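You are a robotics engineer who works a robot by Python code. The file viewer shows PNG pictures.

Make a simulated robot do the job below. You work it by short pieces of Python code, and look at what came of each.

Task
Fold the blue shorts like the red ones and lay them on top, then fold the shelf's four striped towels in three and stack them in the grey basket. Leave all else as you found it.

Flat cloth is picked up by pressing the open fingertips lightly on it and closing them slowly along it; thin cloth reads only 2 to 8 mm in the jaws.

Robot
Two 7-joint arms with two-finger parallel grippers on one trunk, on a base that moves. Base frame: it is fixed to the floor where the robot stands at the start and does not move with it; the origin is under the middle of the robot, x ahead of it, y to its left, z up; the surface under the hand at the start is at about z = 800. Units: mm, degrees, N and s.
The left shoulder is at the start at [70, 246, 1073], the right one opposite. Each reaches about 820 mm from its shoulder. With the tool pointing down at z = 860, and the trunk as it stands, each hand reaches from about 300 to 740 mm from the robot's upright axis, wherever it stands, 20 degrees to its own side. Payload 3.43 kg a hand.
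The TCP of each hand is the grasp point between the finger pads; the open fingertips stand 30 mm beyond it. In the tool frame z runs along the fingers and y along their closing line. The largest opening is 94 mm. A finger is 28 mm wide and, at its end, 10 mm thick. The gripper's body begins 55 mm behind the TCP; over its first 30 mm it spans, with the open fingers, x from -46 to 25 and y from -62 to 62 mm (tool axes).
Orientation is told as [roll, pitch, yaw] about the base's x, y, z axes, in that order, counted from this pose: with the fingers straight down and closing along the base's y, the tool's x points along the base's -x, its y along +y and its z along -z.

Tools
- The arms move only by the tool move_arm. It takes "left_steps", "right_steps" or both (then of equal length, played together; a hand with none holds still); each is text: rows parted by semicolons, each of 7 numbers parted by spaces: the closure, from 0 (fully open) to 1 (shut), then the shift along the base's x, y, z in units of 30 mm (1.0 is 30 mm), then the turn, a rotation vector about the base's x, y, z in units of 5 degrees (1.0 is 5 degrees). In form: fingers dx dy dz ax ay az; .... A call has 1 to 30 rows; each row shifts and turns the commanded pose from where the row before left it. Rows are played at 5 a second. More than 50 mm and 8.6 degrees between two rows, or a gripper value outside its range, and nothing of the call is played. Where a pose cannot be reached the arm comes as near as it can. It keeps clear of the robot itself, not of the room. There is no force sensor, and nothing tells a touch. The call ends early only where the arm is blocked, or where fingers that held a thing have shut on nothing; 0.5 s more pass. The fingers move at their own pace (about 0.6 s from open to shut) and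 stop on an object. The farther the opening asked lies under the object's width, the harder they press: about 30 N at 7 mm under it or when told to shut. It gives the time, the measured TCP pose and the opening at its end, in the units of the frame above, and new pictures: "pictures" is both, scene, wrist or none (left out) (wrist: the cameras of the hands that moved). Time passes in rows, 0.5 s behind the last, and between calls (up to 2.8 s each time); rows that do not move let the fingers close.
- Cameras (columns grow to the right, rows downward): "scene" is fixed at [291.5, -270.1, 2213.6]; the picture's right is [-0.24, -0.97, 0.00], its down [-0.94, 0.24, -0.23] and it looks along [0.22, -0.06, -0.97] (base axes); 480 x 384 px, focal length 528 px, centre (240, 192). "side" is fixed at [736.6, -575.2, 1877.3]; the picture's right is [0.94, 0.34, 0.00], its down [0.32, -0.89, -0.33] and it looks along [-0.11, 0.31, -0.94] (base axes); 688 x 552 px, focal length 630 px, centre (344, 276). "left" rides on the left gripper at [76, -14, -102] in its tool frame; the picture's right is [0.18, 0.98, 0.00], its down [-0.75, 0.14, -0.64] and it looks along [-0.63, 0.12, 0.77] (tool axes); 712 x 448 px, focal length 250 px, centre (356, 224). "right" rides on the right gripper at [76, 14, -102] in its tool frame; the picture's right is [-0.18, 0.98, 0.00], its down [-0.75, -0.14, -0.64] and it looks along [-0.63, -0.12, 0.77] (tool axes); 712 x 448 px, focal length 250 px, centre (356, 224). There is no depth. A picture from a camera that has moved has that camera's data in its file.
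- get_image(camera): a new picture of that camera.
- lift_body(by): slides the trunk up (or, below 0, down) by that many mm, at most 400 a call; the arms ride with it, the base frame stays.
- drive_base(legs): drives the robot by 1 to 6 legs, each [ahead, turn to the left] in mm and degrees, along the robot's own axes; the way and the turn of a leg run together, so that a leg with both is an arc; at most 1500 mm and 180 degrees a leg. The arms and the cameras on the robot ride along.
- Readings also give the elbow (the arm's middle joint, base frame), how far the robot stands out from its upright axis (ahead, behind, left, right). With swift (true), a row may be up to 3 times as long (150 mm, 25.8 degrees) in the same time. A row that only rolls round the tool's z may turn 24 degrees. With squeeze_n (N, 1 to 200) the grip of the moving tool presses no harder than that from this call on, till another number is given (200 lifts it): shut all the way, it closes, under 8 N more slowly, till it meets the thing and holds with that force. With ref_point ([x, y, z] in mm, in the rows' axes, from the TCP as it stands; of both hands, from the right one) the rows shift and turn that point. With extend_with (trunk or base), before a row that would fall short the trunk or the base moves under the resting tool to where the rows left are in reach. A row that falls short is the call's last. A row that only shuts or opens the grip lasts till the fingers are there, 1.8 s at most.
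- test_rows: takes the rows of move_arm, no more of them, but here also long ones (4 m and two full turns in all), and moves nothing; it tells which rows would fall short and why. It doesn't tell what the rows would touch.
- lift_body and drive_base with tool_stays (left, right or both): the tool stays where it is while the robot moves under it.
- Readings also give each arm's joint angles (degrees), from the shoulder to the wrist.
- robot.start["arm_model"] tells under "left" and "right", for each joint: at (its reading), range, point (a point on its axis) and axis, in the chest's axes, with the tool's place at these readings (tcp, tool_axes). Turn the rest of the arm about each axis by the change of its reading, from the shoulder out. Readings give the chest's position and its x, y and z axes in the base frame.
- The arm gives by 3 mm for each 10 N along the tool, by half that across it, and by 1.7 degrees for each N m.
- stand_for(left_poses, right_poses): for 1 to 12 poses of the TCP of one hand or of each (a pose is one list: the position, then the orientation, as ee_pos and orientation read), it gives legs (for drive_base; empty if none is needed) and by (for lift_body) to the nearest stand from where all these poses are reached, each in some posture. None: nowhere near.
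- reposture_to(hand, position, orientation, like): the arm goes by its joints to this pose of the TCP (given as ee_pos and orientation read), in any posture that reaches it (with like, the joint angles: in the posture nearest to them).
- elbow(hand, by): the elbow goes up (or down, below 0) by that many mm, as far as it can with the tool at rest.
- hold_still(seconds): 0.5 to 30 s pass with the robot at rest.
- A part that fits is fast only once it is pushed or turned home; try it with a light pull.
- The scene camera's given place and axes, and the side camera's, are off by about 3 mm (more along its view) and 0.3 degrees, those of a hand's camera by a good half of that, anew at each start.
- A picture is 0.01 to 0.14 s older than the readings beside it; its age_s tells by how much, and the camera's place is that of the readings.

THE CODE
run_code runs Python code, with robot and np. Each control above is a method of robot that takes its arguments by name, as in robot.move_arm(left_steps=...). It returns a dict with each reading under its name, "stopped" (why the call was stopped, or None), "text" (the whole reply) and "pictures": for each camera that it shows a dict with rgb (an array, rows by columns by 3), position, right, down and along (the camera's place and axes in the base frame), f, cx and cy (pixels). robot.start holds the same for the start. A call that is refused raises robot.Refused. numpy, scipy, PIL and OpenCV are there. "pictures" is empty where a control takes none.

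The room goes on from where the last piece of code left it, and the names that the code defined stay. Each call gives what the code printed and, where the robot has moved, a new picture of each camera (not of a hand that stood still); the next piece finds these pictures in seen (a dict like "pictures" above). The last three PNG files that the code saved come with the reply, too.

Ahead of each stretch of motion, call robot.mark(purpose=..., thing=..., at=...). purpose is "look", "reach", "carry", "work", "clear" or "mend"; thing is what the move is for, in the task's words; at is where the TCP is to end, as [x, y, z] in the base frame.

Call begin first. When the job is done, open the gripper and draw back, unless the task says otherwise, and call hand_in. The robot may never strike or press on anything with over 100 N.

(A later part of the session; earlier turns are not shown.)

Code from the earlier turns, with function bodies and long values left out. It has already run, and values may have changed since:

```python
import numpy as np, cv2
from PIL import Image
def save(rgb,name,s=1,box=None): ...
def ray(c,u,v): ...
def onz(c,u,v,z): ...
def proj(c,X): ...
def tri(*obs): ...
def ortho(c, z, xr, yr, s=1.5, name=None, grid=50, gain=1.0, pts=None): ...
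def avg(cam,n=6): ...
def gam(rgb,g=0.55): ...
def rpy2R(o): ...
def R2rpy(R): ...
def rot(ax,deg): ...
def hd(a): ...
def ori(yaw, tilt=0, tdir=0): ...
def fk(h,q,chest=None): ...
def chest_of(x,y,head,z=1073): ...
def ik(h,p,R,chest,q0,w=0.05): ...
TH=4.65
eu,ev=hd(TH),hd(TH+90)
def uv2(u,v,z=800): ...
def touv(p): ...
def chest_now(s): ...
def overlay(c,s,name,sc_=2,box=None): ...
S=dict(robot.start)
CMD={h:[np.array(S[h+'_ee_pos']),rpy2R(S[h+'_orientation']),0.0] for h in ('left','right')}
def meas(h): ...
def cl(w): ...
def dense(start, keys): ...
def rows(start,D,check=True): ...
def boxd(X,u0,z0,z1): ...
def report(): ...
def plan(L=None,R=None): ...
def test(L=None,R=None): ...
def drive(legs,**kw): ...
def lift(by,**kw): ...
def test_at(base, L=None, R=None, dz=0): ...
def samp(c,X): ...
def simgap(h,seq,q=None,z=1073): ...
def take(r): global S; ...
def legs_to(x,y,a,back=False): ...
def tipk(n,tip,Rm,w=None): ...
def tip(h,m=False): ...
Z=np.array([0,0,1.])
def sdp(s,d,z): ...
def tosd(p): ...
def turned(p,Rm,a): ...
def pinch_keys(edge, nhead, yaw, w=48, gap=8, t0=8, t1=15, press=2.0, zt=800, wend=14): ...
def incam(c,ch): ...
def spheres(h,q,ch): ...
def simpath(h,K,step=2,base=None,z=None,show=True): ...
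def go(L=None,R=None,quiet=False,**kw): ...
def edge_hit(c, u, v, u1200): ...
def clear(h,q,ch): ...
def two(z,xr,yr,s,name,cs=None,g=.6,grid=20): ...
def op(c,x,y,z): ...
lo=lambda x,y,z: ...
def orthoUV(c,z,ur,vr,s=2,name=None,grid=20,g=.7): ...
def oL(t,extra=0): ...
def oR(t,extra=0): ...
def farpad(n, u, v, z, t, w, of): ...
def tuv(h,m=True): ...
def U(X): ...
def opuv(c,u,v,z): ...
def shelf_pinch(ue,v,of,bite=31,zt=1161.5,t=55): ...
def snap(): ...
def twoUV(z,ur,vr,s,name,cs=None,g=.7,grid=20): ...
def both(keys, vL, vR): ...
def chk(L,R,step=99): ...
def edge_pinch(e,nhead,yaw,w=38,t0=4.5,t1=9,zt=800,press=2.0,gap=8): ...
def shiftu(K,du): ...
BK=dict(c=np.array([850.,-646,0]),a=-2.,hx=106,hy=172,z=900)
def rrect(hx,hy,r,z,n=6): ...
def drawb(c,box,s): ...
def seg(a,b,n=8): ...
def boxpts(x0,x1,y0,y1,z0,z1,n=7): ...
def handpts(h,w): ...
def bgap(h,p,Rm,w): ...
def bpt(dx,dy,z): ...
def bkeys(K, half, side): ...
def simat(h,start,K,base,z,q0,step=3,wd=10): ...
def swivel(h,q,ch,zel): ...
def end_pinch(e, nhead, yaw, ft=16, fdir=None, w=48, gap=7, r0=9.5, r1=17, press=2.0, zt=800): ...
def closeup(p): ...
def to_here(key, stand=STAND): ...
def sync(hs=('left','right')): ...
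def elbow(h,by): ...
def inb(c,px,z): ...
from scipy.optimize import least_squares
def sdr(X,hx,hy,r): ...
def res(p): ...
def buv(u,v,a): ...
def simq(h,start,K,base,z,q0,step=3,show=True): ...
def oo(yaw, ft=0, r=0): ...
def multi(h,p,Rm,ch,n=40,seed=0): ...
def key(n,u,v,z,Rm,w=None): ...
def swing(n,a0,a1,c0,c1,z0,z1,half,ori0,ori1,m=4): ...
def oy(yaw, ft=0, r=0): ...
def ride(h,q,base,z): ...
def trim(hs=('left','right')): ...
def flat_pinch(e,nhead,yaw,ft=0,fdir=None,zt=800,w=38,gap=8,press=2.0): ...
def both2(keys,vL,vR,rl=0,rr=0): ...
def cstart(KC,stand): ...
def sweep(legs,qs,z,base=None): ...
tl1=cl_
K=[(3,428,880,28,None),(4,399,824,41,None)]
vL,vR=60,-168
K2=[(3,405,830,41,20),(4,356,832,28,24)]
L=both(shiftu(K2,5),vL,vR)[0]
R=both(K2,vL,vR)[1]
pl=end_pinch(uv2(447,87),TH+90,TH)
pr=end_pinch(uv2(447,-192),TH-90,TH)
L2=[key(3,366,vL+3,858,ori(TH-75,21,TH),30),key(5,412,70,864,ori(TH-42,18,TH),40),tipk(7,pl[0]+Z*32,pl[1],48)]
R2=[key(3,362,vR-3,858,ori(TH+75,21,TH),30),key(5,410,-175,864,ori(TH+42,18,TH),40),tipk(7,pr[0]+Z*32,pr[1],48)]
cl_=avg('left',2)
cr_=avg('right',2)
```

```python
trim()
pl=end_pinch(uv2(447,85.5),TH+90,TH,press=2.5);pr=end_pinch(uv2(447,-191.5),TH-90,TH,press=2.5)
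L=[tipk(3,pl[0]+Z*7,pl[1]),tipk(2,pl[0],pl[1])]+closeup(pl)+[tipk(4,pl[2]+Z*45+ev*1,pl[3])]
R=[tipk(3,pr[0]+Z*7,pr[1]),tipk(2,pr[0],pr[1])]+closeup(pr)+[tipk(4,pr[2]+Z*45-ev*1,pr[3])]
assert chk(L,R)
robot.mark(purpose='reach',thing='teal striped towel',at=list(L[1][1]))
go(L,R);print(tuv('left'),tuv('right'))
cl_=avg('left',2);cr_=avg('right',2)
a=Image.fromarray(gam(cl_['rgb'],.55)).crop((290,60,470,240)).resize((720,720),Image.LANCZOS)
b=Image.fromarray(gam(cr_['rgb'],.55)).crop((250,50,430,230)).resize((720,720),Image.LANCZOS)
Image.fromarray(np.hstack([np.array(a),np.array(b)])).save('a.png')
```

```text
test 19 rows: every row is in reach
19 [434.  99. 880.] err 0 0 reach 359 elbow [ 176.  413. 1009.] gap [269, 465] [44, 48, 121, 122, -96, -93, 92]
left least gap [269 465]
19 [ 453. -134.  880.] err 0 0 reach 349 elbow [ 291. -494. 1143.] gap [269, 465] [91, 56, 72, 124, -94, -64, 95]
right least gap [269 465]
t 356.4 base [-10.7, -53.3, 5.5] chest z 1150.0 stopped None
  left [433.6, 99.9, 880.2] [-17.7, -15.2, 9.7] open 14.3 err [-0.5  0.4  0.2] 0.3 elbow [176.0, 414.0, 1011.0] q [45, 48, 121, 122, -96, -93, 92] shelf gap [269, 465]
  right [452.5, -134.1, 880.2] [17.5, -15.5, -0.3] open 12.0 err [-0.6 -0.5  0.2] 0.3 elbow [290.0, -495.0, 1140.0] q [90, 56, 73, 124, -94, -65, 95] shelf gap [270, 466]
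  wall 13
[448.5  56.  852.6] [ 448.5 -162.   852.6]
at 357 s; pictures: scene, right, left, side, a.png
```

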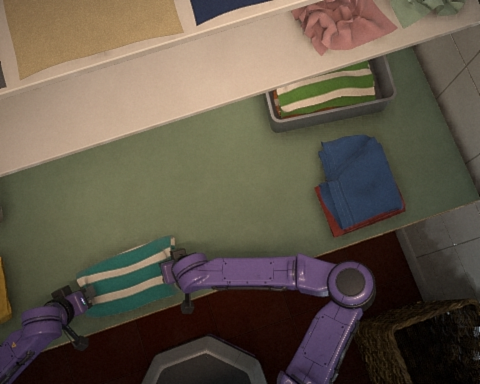

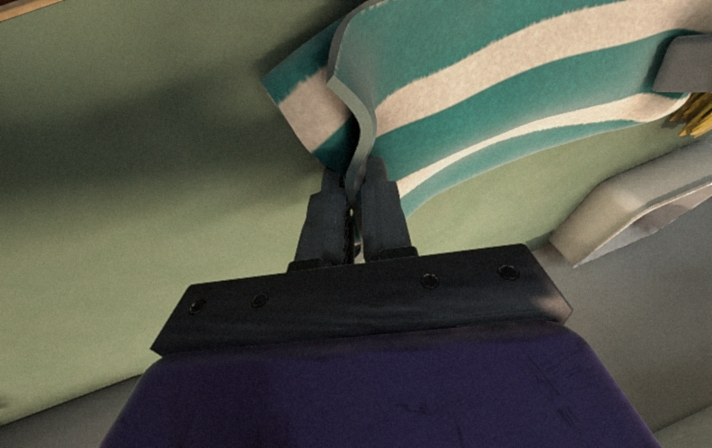

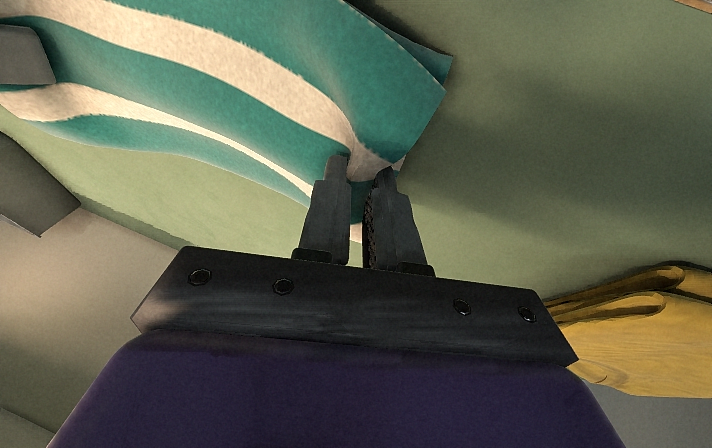

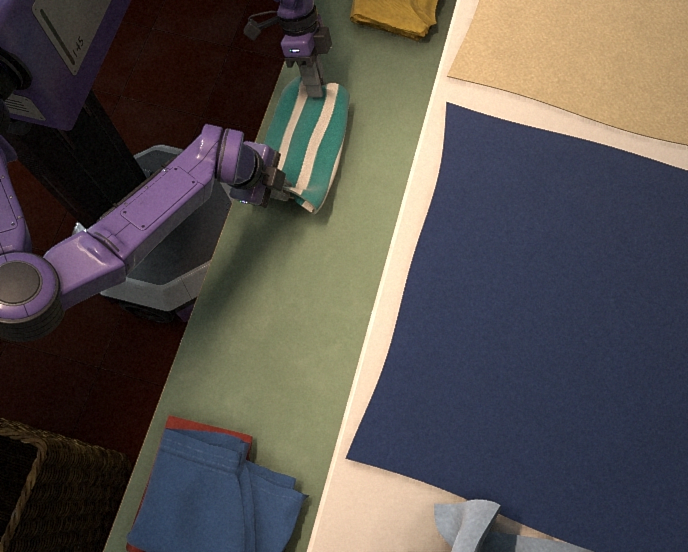

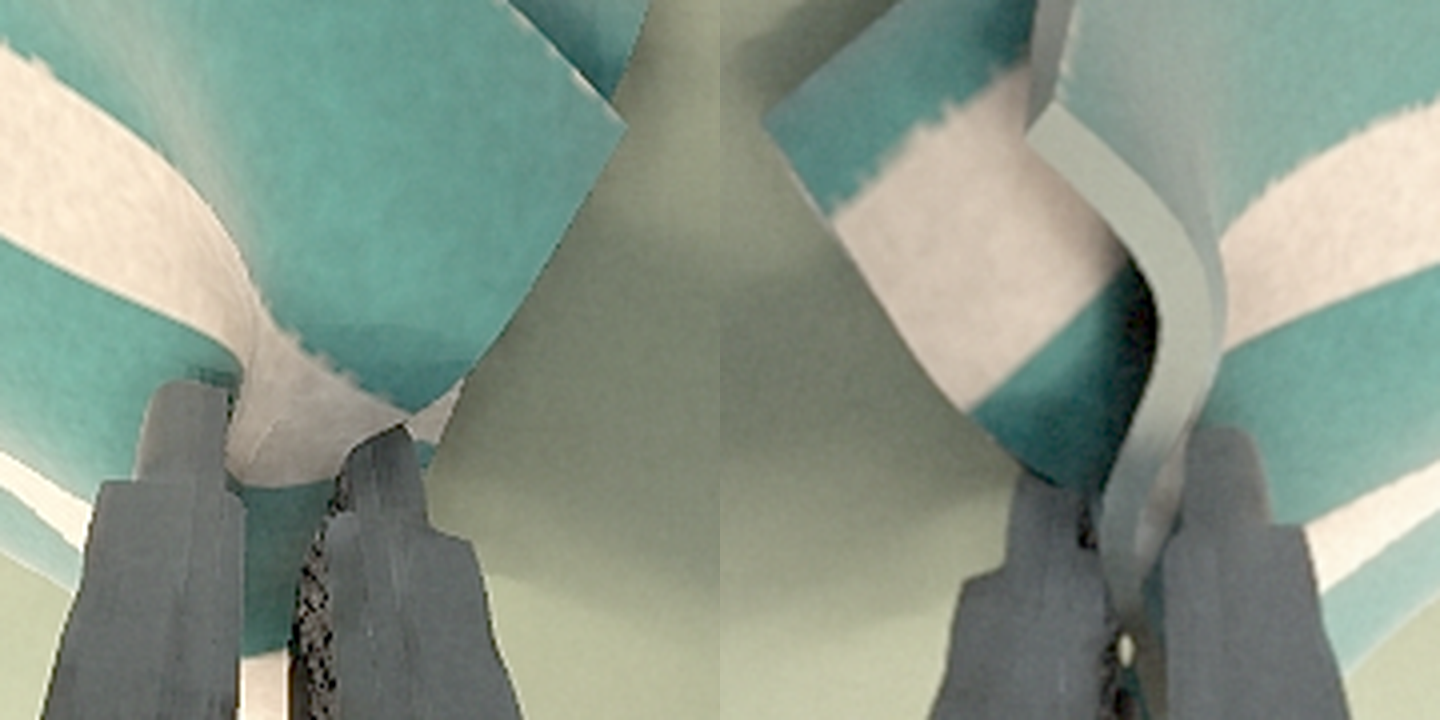

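```python
STAND=(248,-325,-17.5);half=104
KC=[(9,-165,982,28,None,0,14)]
L,R=cstart(KC,STAND)
L=[tipk(3,tip('left')+Z*45-ev*3,CMD['left'][1])]+L;R=[tipk(3,tip('right')+Z*45+ev*3,CMD['right'][1])]+R
assert chk(L,R)
robot.mark(purpose='carry',thing='teal striped towel',at=list(bpt(-6,-108,895)))
go(L,R,quiet=True);report()
if S['left_elbow'][2]>1025: elbow('left',1008-S['left_elbow'][2])
def arcs_to(x,y,a,d1=70,d3=50,back=False):
    def end(legs):
        X,Y,A=S['robot x, y, heading']
        for d,t in legs:
            for i in range(40):
                A+=t/80;X+=d/40*np.cos(np.radians(A));Y+=d/40*np.sin(np.radians(A));A+=t/80
        return X,Y,A
    sg=-1 if back else 1;l0=legs_to(x,y,a,back);a0=S['robot x, y, heading'][2]
    mk=lambda p:[[sg*d1,p[0]],[p[1],0],[sg*d3,a-a0-p[0]]]
    f=least_squares(lambda p:np.array(end(mk(p))[:2])-[x,y],[l0[0][1],l0[1][0]-sg*(d1+d3)])
    return [[round(float(d),1),round(float(t),1)] for d,t in mk(f.x)]
legs=arcs_to(*STAND);print(legs)
qs={h:S[h+'_joint angles'] for h in CMD};sweep(legs,qs,1150)
```

```text
test 12 rows: every row is in reach
12 [ 460.  -79. 1008.] err 0 0 reach 428 elbow [ 315.  246. 1085.] gap [239, 397] [75, 9, 105, 105, -88, -126, 150]
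left least gap [239 397]
12 [ 545. -283. 1008.] err 0 0 reach 399 elbow [ 207. -553. 1161.] gap [165, 336] [99, 76, 84, 112, -64, -71, 41]
right least gap [165 336]
t 359.6 base [-10.7, -53.3, 5.5] chest z 1150.4 stopped None
  left [460.3, -77.5, 1008.1] [-15.9, -27.0, 29.9] open 14.3 err [-0.1  1.3  0.4] 0.2 elbow [315.0, 247.0, 1083.0] q [75, 9, 106, 106, -88, -126, 150] shelf gap [239, 396]
  right [544.8, -283.2, 1008.2] [15.4, -27.1, 15.0] open 11.4 err [ 0.3 -0.3  0.5] 0.4 elbow [207.0, -553.0, 1164.0] q [100, 76, 82, 112, -65, -71, 42] shelf gap [165, 336]
t 360.8 base [-10.7, -53.3, 5.5] chest z 1150.4 stopped None
  left [460.2, -78.5, 1007.9] [-15.6, -27.2, 29.6] open 14.3 err [-0.2  0.3  0.2] 0.2 elbow [289.0, 209.0, 1008.0] q [58, 2, 119, 105, -94, -145, 149] shelf gap [239, 397]
  right [544.4, -283.6, 1007.9] [15.4, -27.1, 15.0] open 11.4 err [-0.1 -0.7  0.2] 0.4 elbow [207.0, -553.0, 1164.0] q [100, 76, 82, 112, -65, -71, 42] shelf gap [166, 337]
[[70.0, -59.3], [267.2, 0.0], [50.0, 36.3]]
drive ends [ 221. -344.] -22.2 least gaps [ 79 291  97 303]
at 361 s; pictures: scene, right, left, side
```

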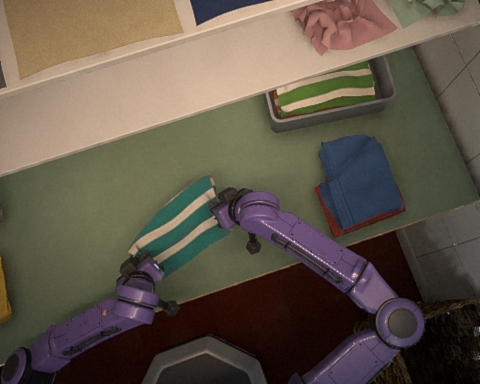

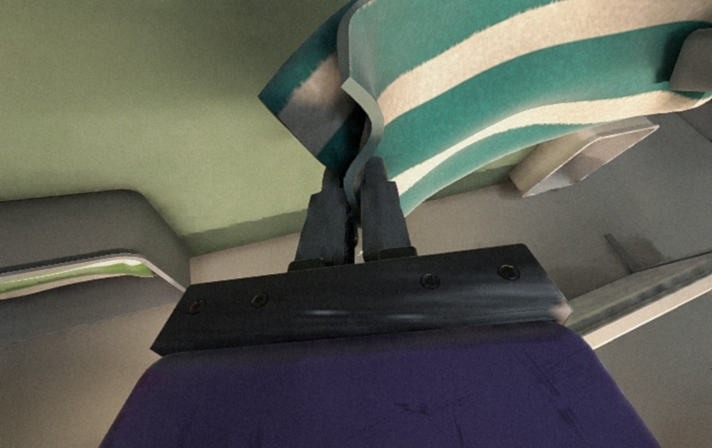

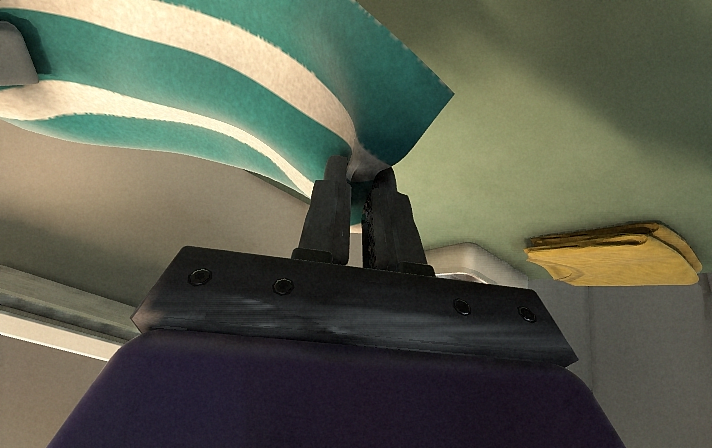

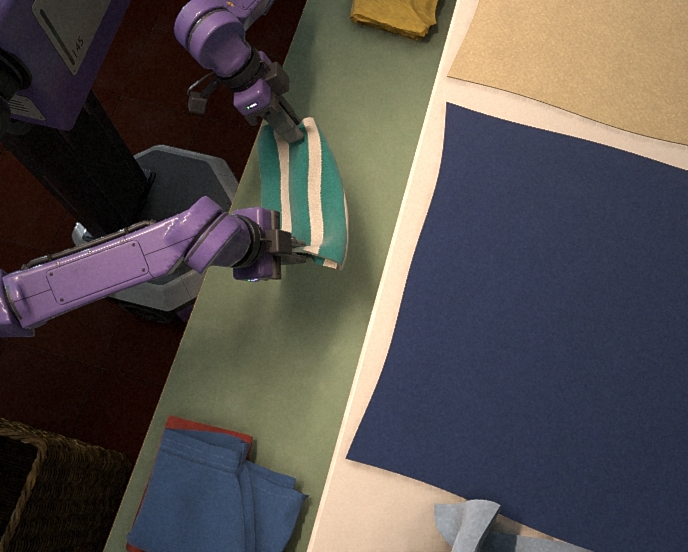

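```python
drive(legs)
for h in ('left','right'): print(h,((tip(h)-BK['c'])@rot(Z,BK['a'])).round(1))
K1=[(3,-80,978,44,None,0,14),(3,-6,972,55,None,0,14),(3,-3,925,47,None,1,12),(3,0,893,37,None,3,10),(3,0,864,25,None,5,8)]
for h,sd_ in (('left',1),('right',-1)):
    simat(h,CMD[h],bkeys(K1,half,sd_),S['robot x, y, heading'],S['chest position'][2],S[h+'_joint angles'],step=3)
t=test(bkeys(K1,half,1),bkeys(K1,half,-1))
```

```text
t 367.5 base [260.9, -316.9, -15.5] chest z 1150.4 stopped None
  left [688.1, -507.1, 1007.6] [-15.4, -27.0, 8.5] open 13.8 err [0. 0. 0.] 0.0 elbow [632.0, -177.0, 1009.0] q [58, 2, 119, 105, -93, -145, 150] shelf gap [60, 283]
  right [693.4, -728.4, 1007.6] [15.5, -27.1, -6.0] open 10.9 err [0. 0. 0.] 0.0 elbow [281.0, -860.0, 1164.0] q [101, 76, 82, 112, -65, -70, 42] shelf gap [71, 290]
  wall 23
left [-148.7  130.2  981.8]
right [-141.5  -78.5  981.9]
  3 [ 771. -540.  978.] err 0 reach 461 elbow [ 629. -233. 1031.] shelf 45 basket 68 [64, 3, 110, 97, -118, -125, 136]
  6 [ 845. -541.  972.] err 0 reach 495 elbow [ 639. -228. 1050.] shelf 39 basket 75 [68, 5, 103, 87, -133, -109, 130]
  9 [ 848. -540.  925.] err 0 reach 509 elbow [ 637. -227. 1042.] shelf 39 basket 53 [67, 5, 103, 82, -129, -103, 124]
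  12 [ 851. -538.  893.] err 0 reach 528 elbow [ 634. -230. 1040.] shelf 31 basket 37 [66, 4, 106, 76, -122, -100, 116]
  15 [ 851. -536.  864.] err 0 reach 555 elbow [ 629. -243. 1040.] shelf 33 basket 24 [66, 1, 109, 67, -112, -99, 107]
left [260.9, -316.9, -15.5] 1150.4 least shelf, basket, -err [30. 24. -0.]
  3 [ 769. -748.  978.] err 0 reach 412 elbow [ 219. -883. 1156.] shelf 58 basket 68 [95, 75, 81, 109, -83, -47, 40]
  6 [ 843. -749.  972.] err 0 reach 452 elbow [ 269. -878. 1146.] shelf 47 basket 75 [90, 65, 81, 99, -101, -31, 46]
  9 [ 846. -750.  925.] err 0 reach 476 elbow [ 293. -872. 1141.] shelf 55 basket 53 [88, 60, 79, 92, -92, -35, 38]
  12 [ 848. -752.  893.] err 0 reach 506 elbow [ 323. -862. 1138.] shelf 40 basket 37 [88, 54, 79, 84, -80, -46, 31]
  15 [ 848. -754.  864.] err 0 reach 542 elbow [ 362. -843. 1135.] shelf 33 basket 24 [88, 45, 79, 71, -68, -60, 27]
right [260.9, -316.9, -15.5] 1150.4 least shelf, basket, -err [33. 24. -0.]
test 15 rows: every row is in reach
at 368 s; pictures: scene, right, left, side
```

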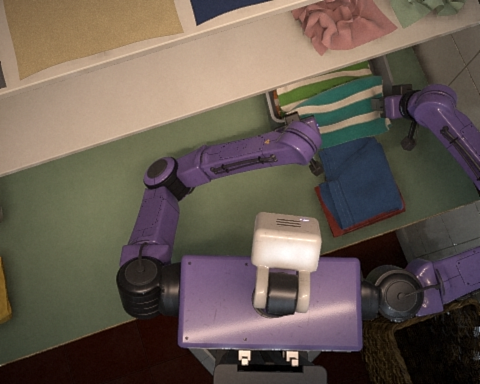

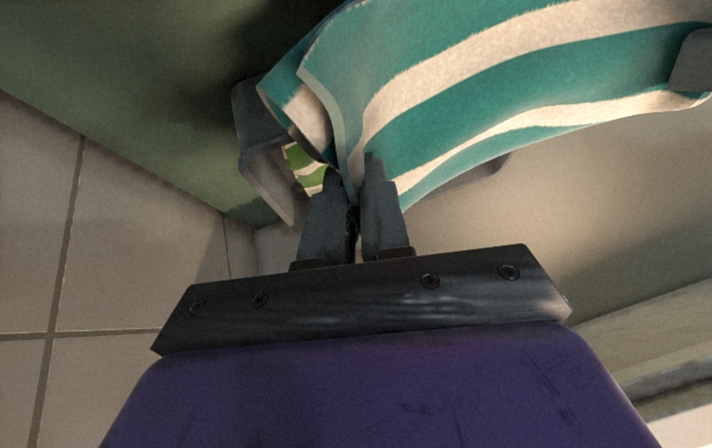

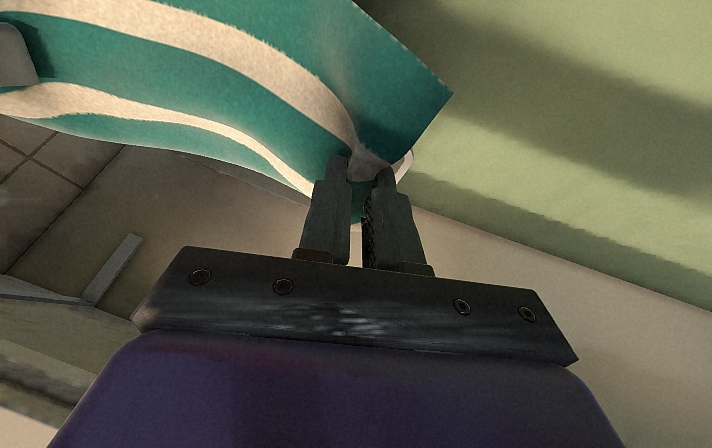

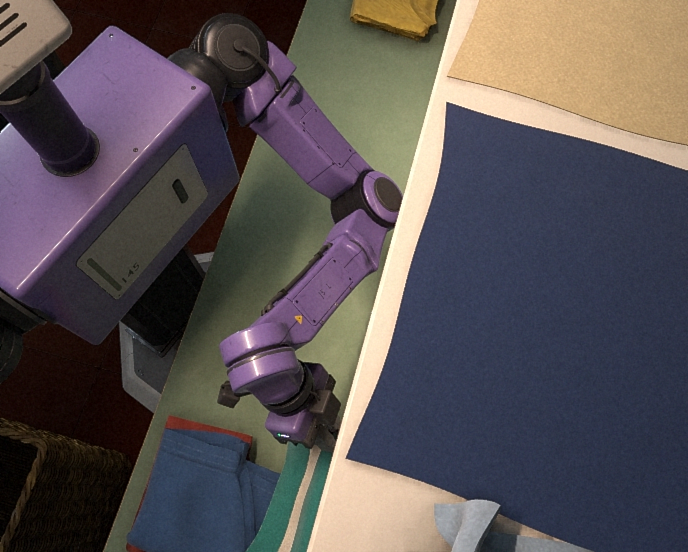

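```python
go(bkeys(K1,half,1),bkeys(K1,half,-1))
cl_=avg('left',3);cr_=avg('right',3)
save(gam(cl_['rgb'],.6),'a.png',2,(0,0,712,300));save(gam(cr_['rgb'],.6),'b.png',2,(0,0,712,300))
```

```text
t 370.9 base [260.9, -316.9, -15.5] chest z 1149.9 stopped None
  left [837.6, -532.7, 891.5] [-9.0, -24.9, 3.0] open 13.8 err [-0.5 -0.8  0.6] 0.3 elbow [646.0, -190.0, 1046.0] q [67, 1, 108, 65, -111, -97, 107] shelf gap [32, 371]
  right [835.7, -757.8, 891.5] [8.9, -24.8, -4.5] open 10.7 err [-0.  -0.4  0.6] 0.2 elbow [429.0, -807.0, 1140.0] q [89, 45, 76, 71, -66, -58, 26] shelf gap [32, 362]
  wall 15
at 371 s; pictures: scene, right, left, side, a.png, b.png
```

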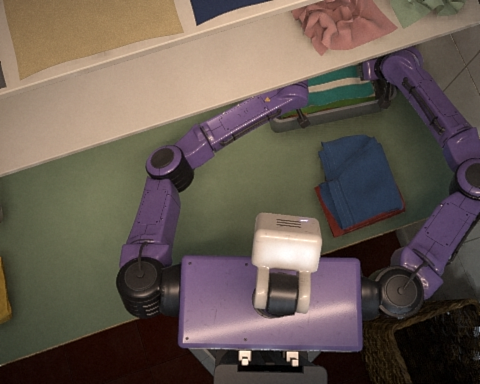

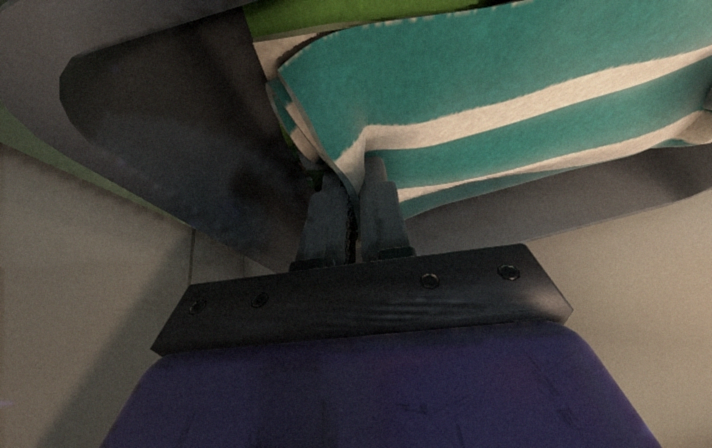

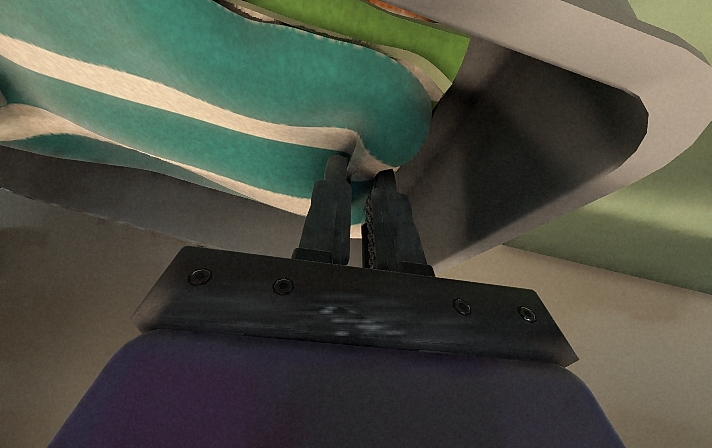

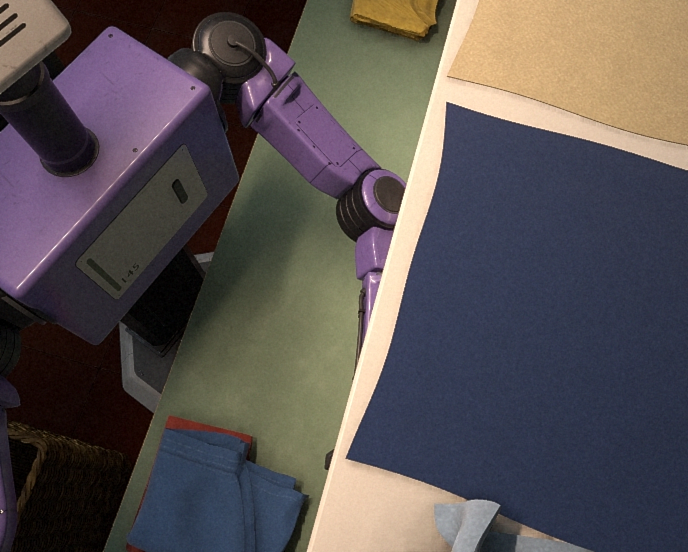

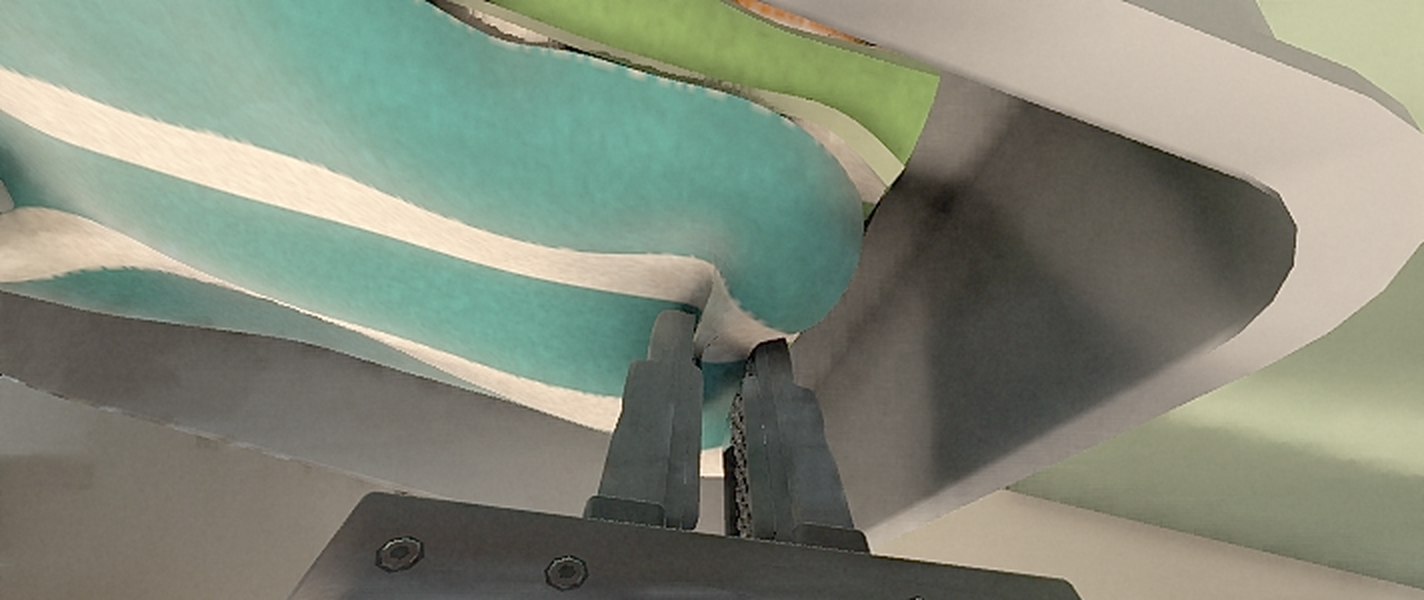

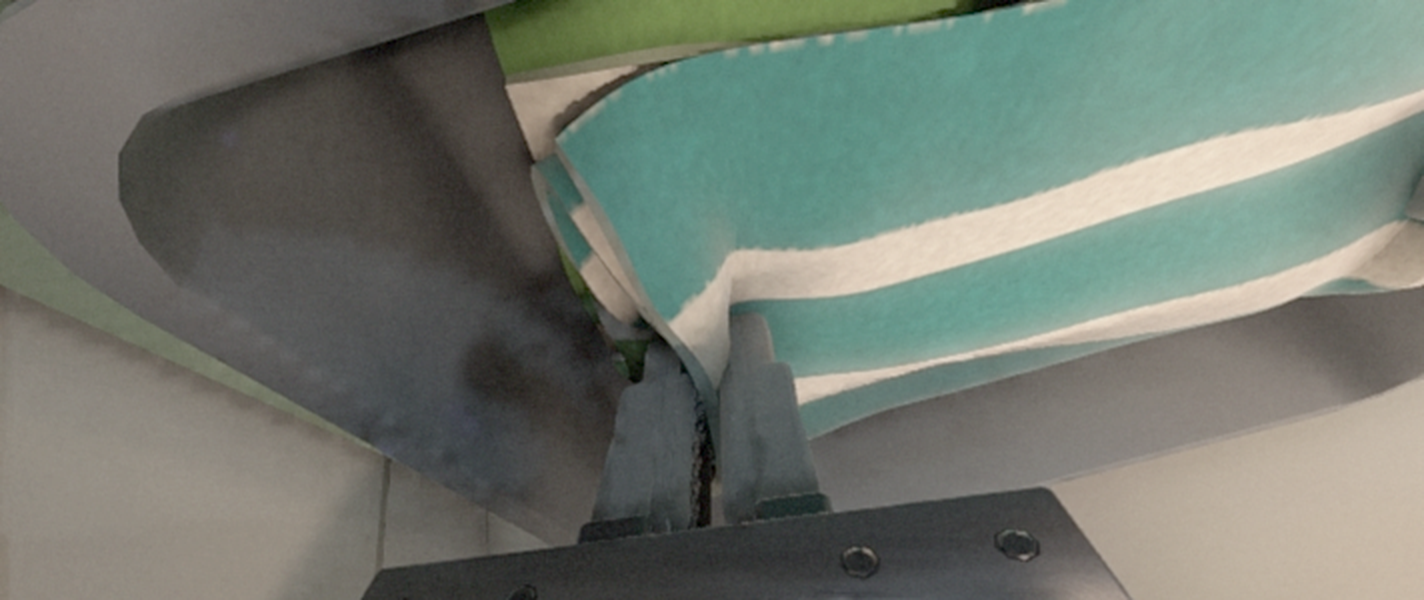

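```python
def B(X): return ((np.array(X)-BK['c'])@rot(Z,BK['a'])).round(0)
for nm,c,P in [('teal near L',cl_,[(600,62),(740,97),(440,10)]),('green near L',cl_,[(938,75),(800,35)]),('green flap',cl_,[(800,95),(600,40)]),('teal far L',cl_,[(300,335),(100,305),(560,415),(712,475)]),
               ('teal near R',cr_,[(560,140),(700,57),(1000,8),(535,165)]),('green flap R',cr_,[(507,82)]),('teal far R',cr_,[(820,437),(1000,385),(1200,325)])]:
    print(nm,[[B(onz(c,a/2,b/2,z))[:2].tolist() for z in (835,855)] for a,b in P])
sc=avg('scene',6)
Q=rot(Z,-BK['a']);cc=dict(sc,rgb=gam(sc['rgb'],.7),**{k_:Q@np.array(sc[k_]) for k_ in ('right','down','along')});cc['position']=Q@(np.array(sc['position'])-BK['c'])
def orthoB(c,z,s=3,name=None,g=.7,xr=(-140,120),yr=(-200,200)):
    Q=rot(Z,-BK['a']);cc=dict(c,rgb=gam(c['rgb'],g),**{k_:Q@np.array(c[k_]) for k_ in ('right','down','along')});cc['position']=Q@(np.array(c['position'])-BK['c'])
    return ortho(cc,z,xr,yr,s,name,20)
orthoB(sc,848,3,'a.png')
```

```text
teal near L [[[-57.0, 66.0], [-69.0, 73.0]], [[-59.0, 98.0], [-71.0, 100.0]], [[-58.0, 31.0], [-69.0, 44.0]]]
green near L [[[-74.0, 136.0], [-83.0, 131.0]], [[-74.0, 107.0], [-82.0, 107.0]]]
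green flap [[[-63.0, 111.0], [-74.0, 110.0]], [[-62.0, 66.0], [-73.0, 73.0]]]
teal far L [[[117.0, -99.0], [75.0, -64.0]], [[148.0, -228.0], [101.0, -171.0]], [[127.0, 36.0], [84.0, 48.0]], [[152.0, 127.0], [104.0, 124.0]]]
teal near R [[[-56.0, -129.0], [-68.0, -125.0]], [[-64.0, -94.0], [-74.0, -96.0]], [[-54.0, -27.0], [-66.0, -40.0]], [[-53.0, -137.0], [-65.0, -132.0]]]
green flap R [[[-70.0, -134.0], [-79.0, -130.0]]]
teal far R [[[144.0, -63.0], [99.0, -70.0]], [[140.0, 41.0], [96.0, 16.0]], [[134.0, 146.0], [91.0, 104.0]]]
at 371 s; pictures: a.png
```

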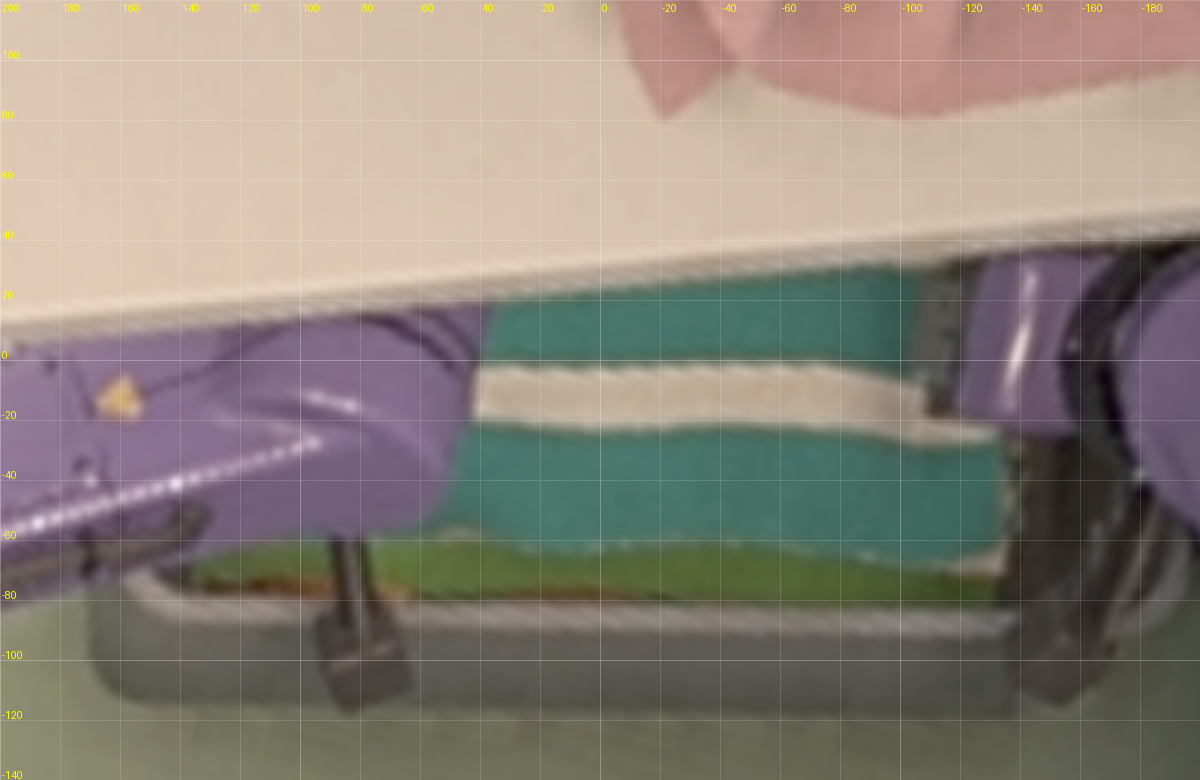

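```python
K3=[(2,-5,876,28,None,5,8),(3,-10,861,22,None,5,7)]
K4=[(3,-10,862,22,44,8,5),(3,-8,892,36,46,6,6),(2,-8,925,48,46,5,8)]
for h,sd_ in (('left',1),('right',-1)):
    simat(h,CMD[h],bkeys(K3+K4,half,sd_),S['robot x, y, heading'],S['chest position'][2],S[h+'_joint angles'],step=0,wd=25)
go(bkeys(K3,half,1),bkeys(K3,half,-1))
sc=avg('scene',4);orthoB(sc,848,3,'a.png')
```

```text
left [260.9, -316.9, -15.5] 1149.9 least shelf, basket, -err [26. 15. -0.]
right [260.9, -316.9, -15.5] 1149.9 least shelf, basket, -err [28. 15. -0.]
t 373.1 base [260.9, -316.9, -15.5] chest z 1150.6 stopped None
  left [828.8, -532.5, 889.6] [-7.5, -22.0, 2.2] open 13.8 err [-0.7 -0.3  1. ] 0.2 elbow [644.0, -195.0, 1045.0] q [67, 0, 109, 64, -108, -100, 106] shelf gap [29, 368]
  right [826.5, -756.7, 889.1] [7.5, -21.9, -3.5] open 10.7 err [-0.7  0.3  0.5] 0.1 elbow [429.0, -807.0, 1141.0] q [89, 45, 76, 71, -66, -62, 28] shelf gap [30, 361]
  wall 6
at 373 s; pictures: scene, right, left, side, a.png
```

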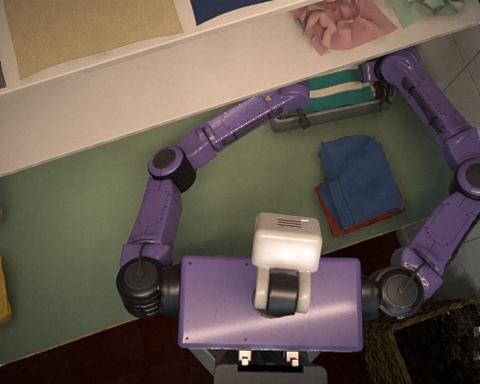

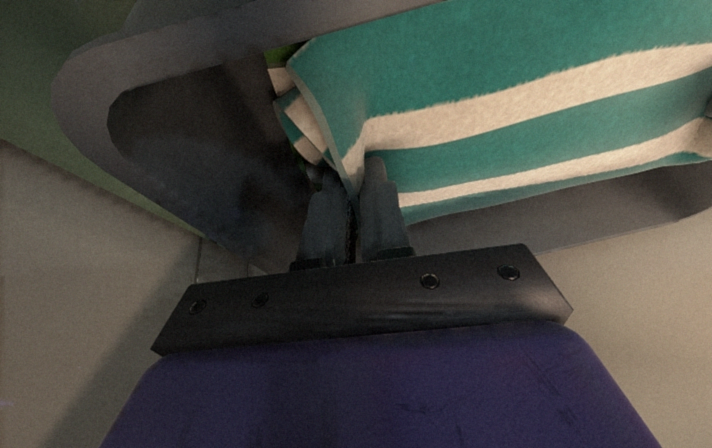

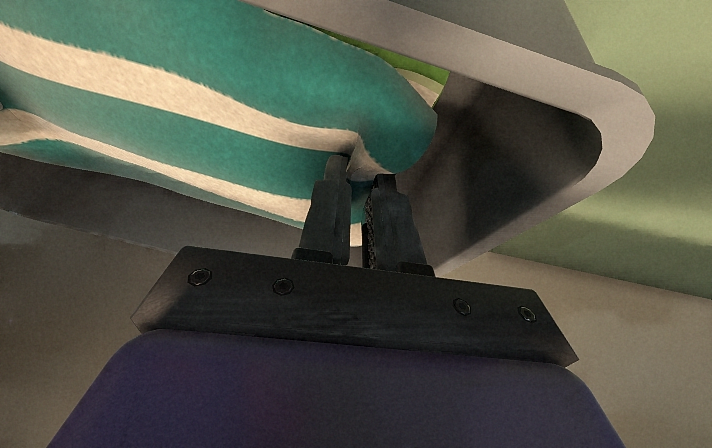

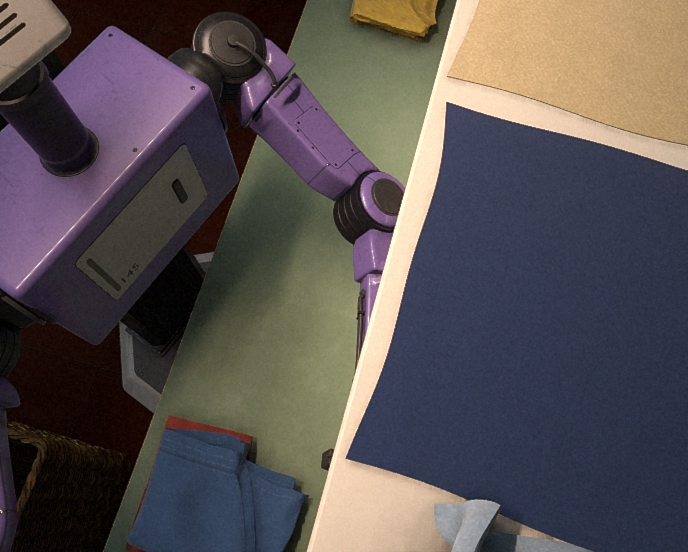

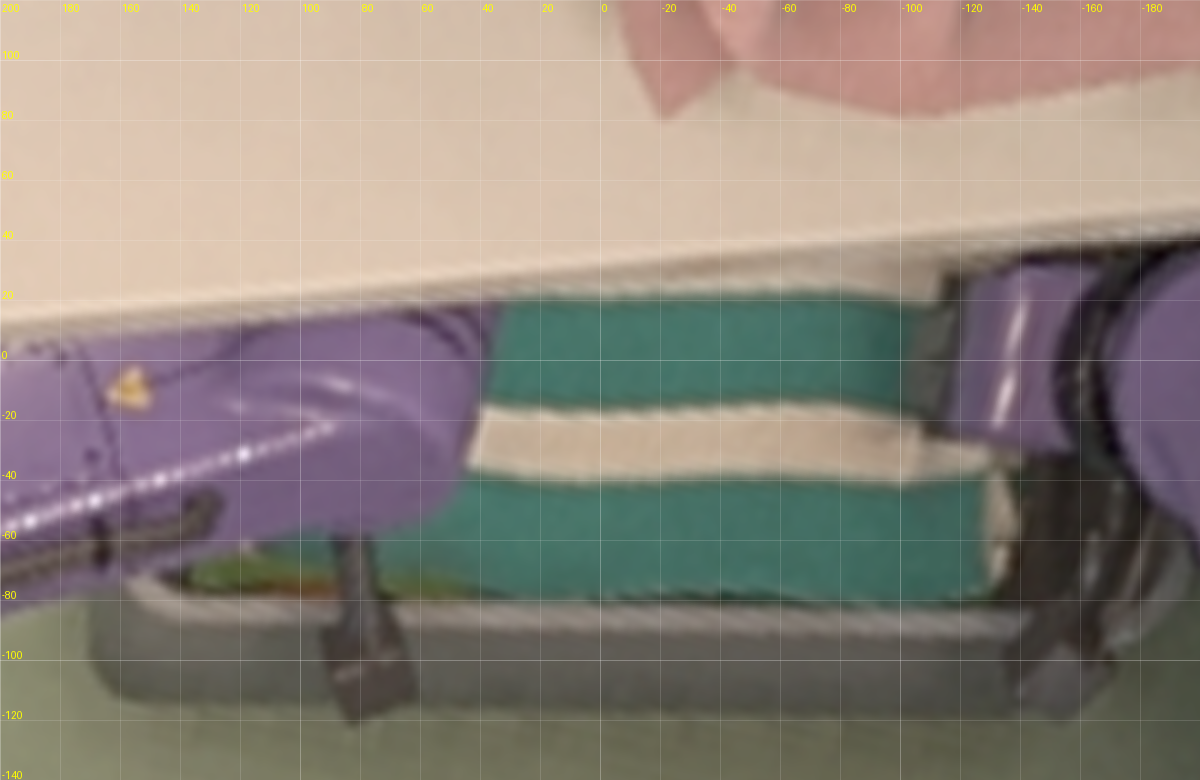

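```python
robot.mark(purpose='clear',thing='teal striped towel',at=list(bpt(-110,-112,985)))
go(bkeys(K4,half,1),bkeys(K4,half,-1))
cl_=avg('left',3);cr_=avg('right',3)
save(gam(cl_['rgb'],.7),'a.png',2,(0,0,712,240));save(gam(cr_['rgb'],.7),'b.png',2,(0,0,712,240))
```

```text
t 375.3 base [260.9, -316.9, -15.5] chest z 1150.1 stopped None
  left [819.9, -533.1, 945.1] [-11.8, -47.5, 8.1] open 46.8 err [-0.6 -0.4  0.2] 0.1 elbow [652.0, -179.0, 1052.0] q [69, 3, 100, 81, -126, -106, 126] shelf gap [42, 364]
  right [817.3, -756.3, 945.7] [11.7, -47.3, -9.3] open 46.5 err [-0.8 -0.   0.8] 0.1 elbow [357.0, -844.9, 1149.0] q [92, 61, 75, 94, -98, -35, 42] shelf gap [60, 366]
  wall 9
at 375 s; pictures: scene, right, left, side, a.png, b.png
```

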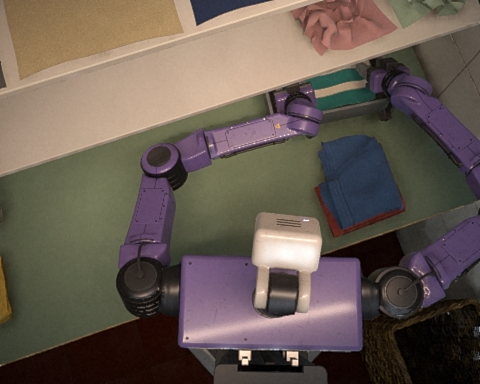

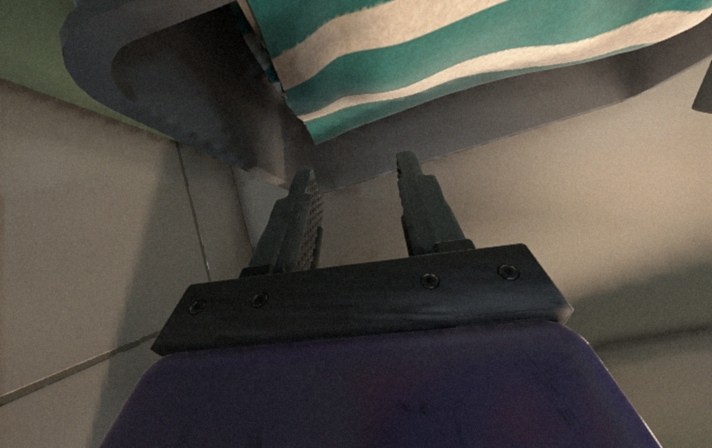

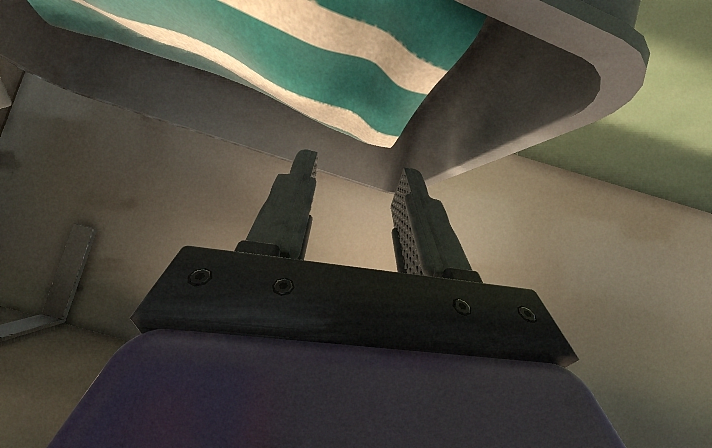

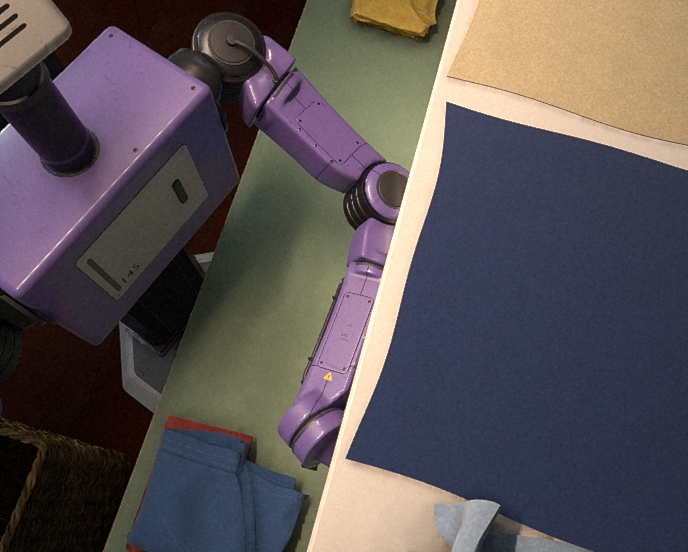

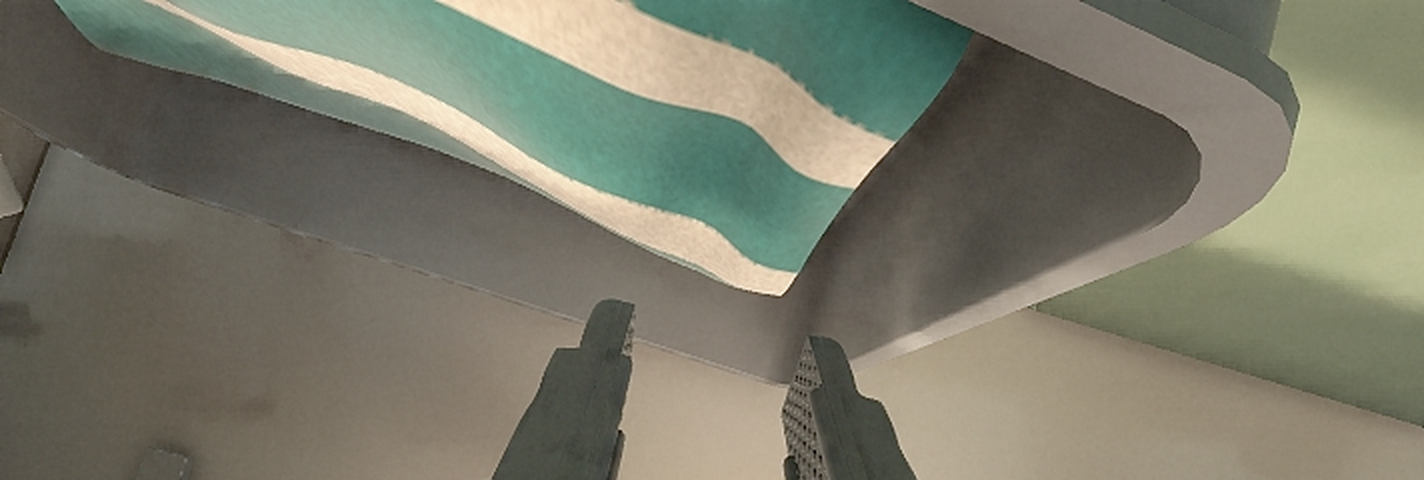

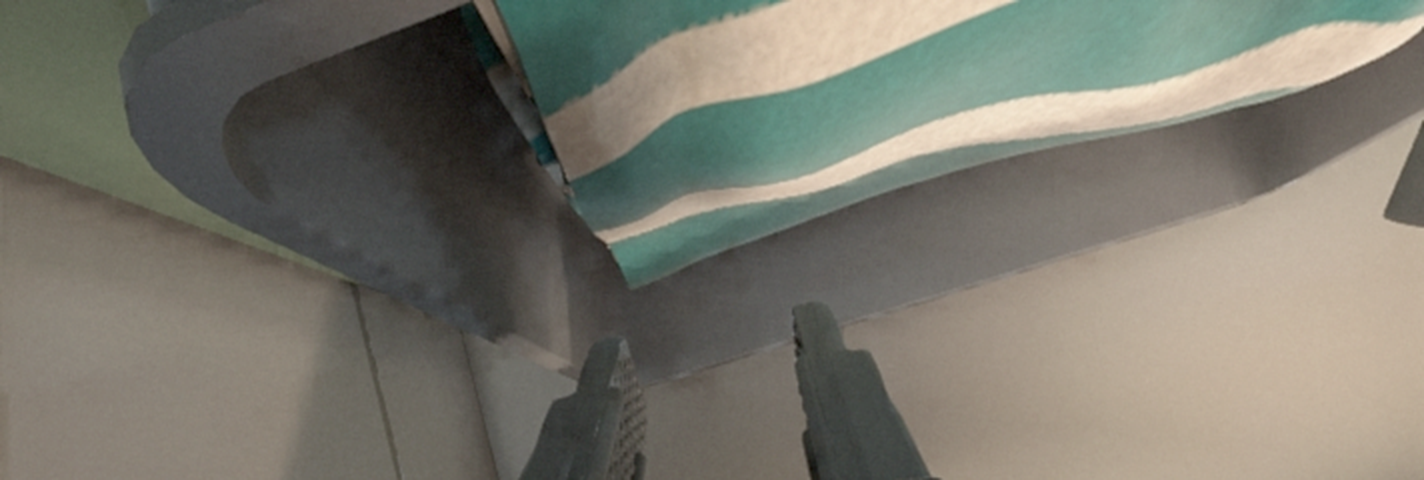

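```python
orthoUV(tl1,1165,(640,980),(200,760),2.2,'a.png')
for p in [(1386,428),(1250,470),(1120,505),(1000,548),(900,605),(800,660)]:
    print(p,U(onz(tl1,250+p[0]/3,60+p[1]/3,1163)).round())
save(gam(tl1['rgb'],.7),'b.png',6,(500,170,712,330))
```

```text
(1386, 428) [ 699.  354. 1163.]
(1250, 470) [ 727.  340. 1163.]
(1120, 505) [ 754.  320. 1163.]
(1000, 548) [ 792.  308. 1163.]
(900, 605) [ 852.  317. 1163.]
(800, 660) [ 933.  327. 1163.]
at 375 s; pictures: a.png, b.png
```

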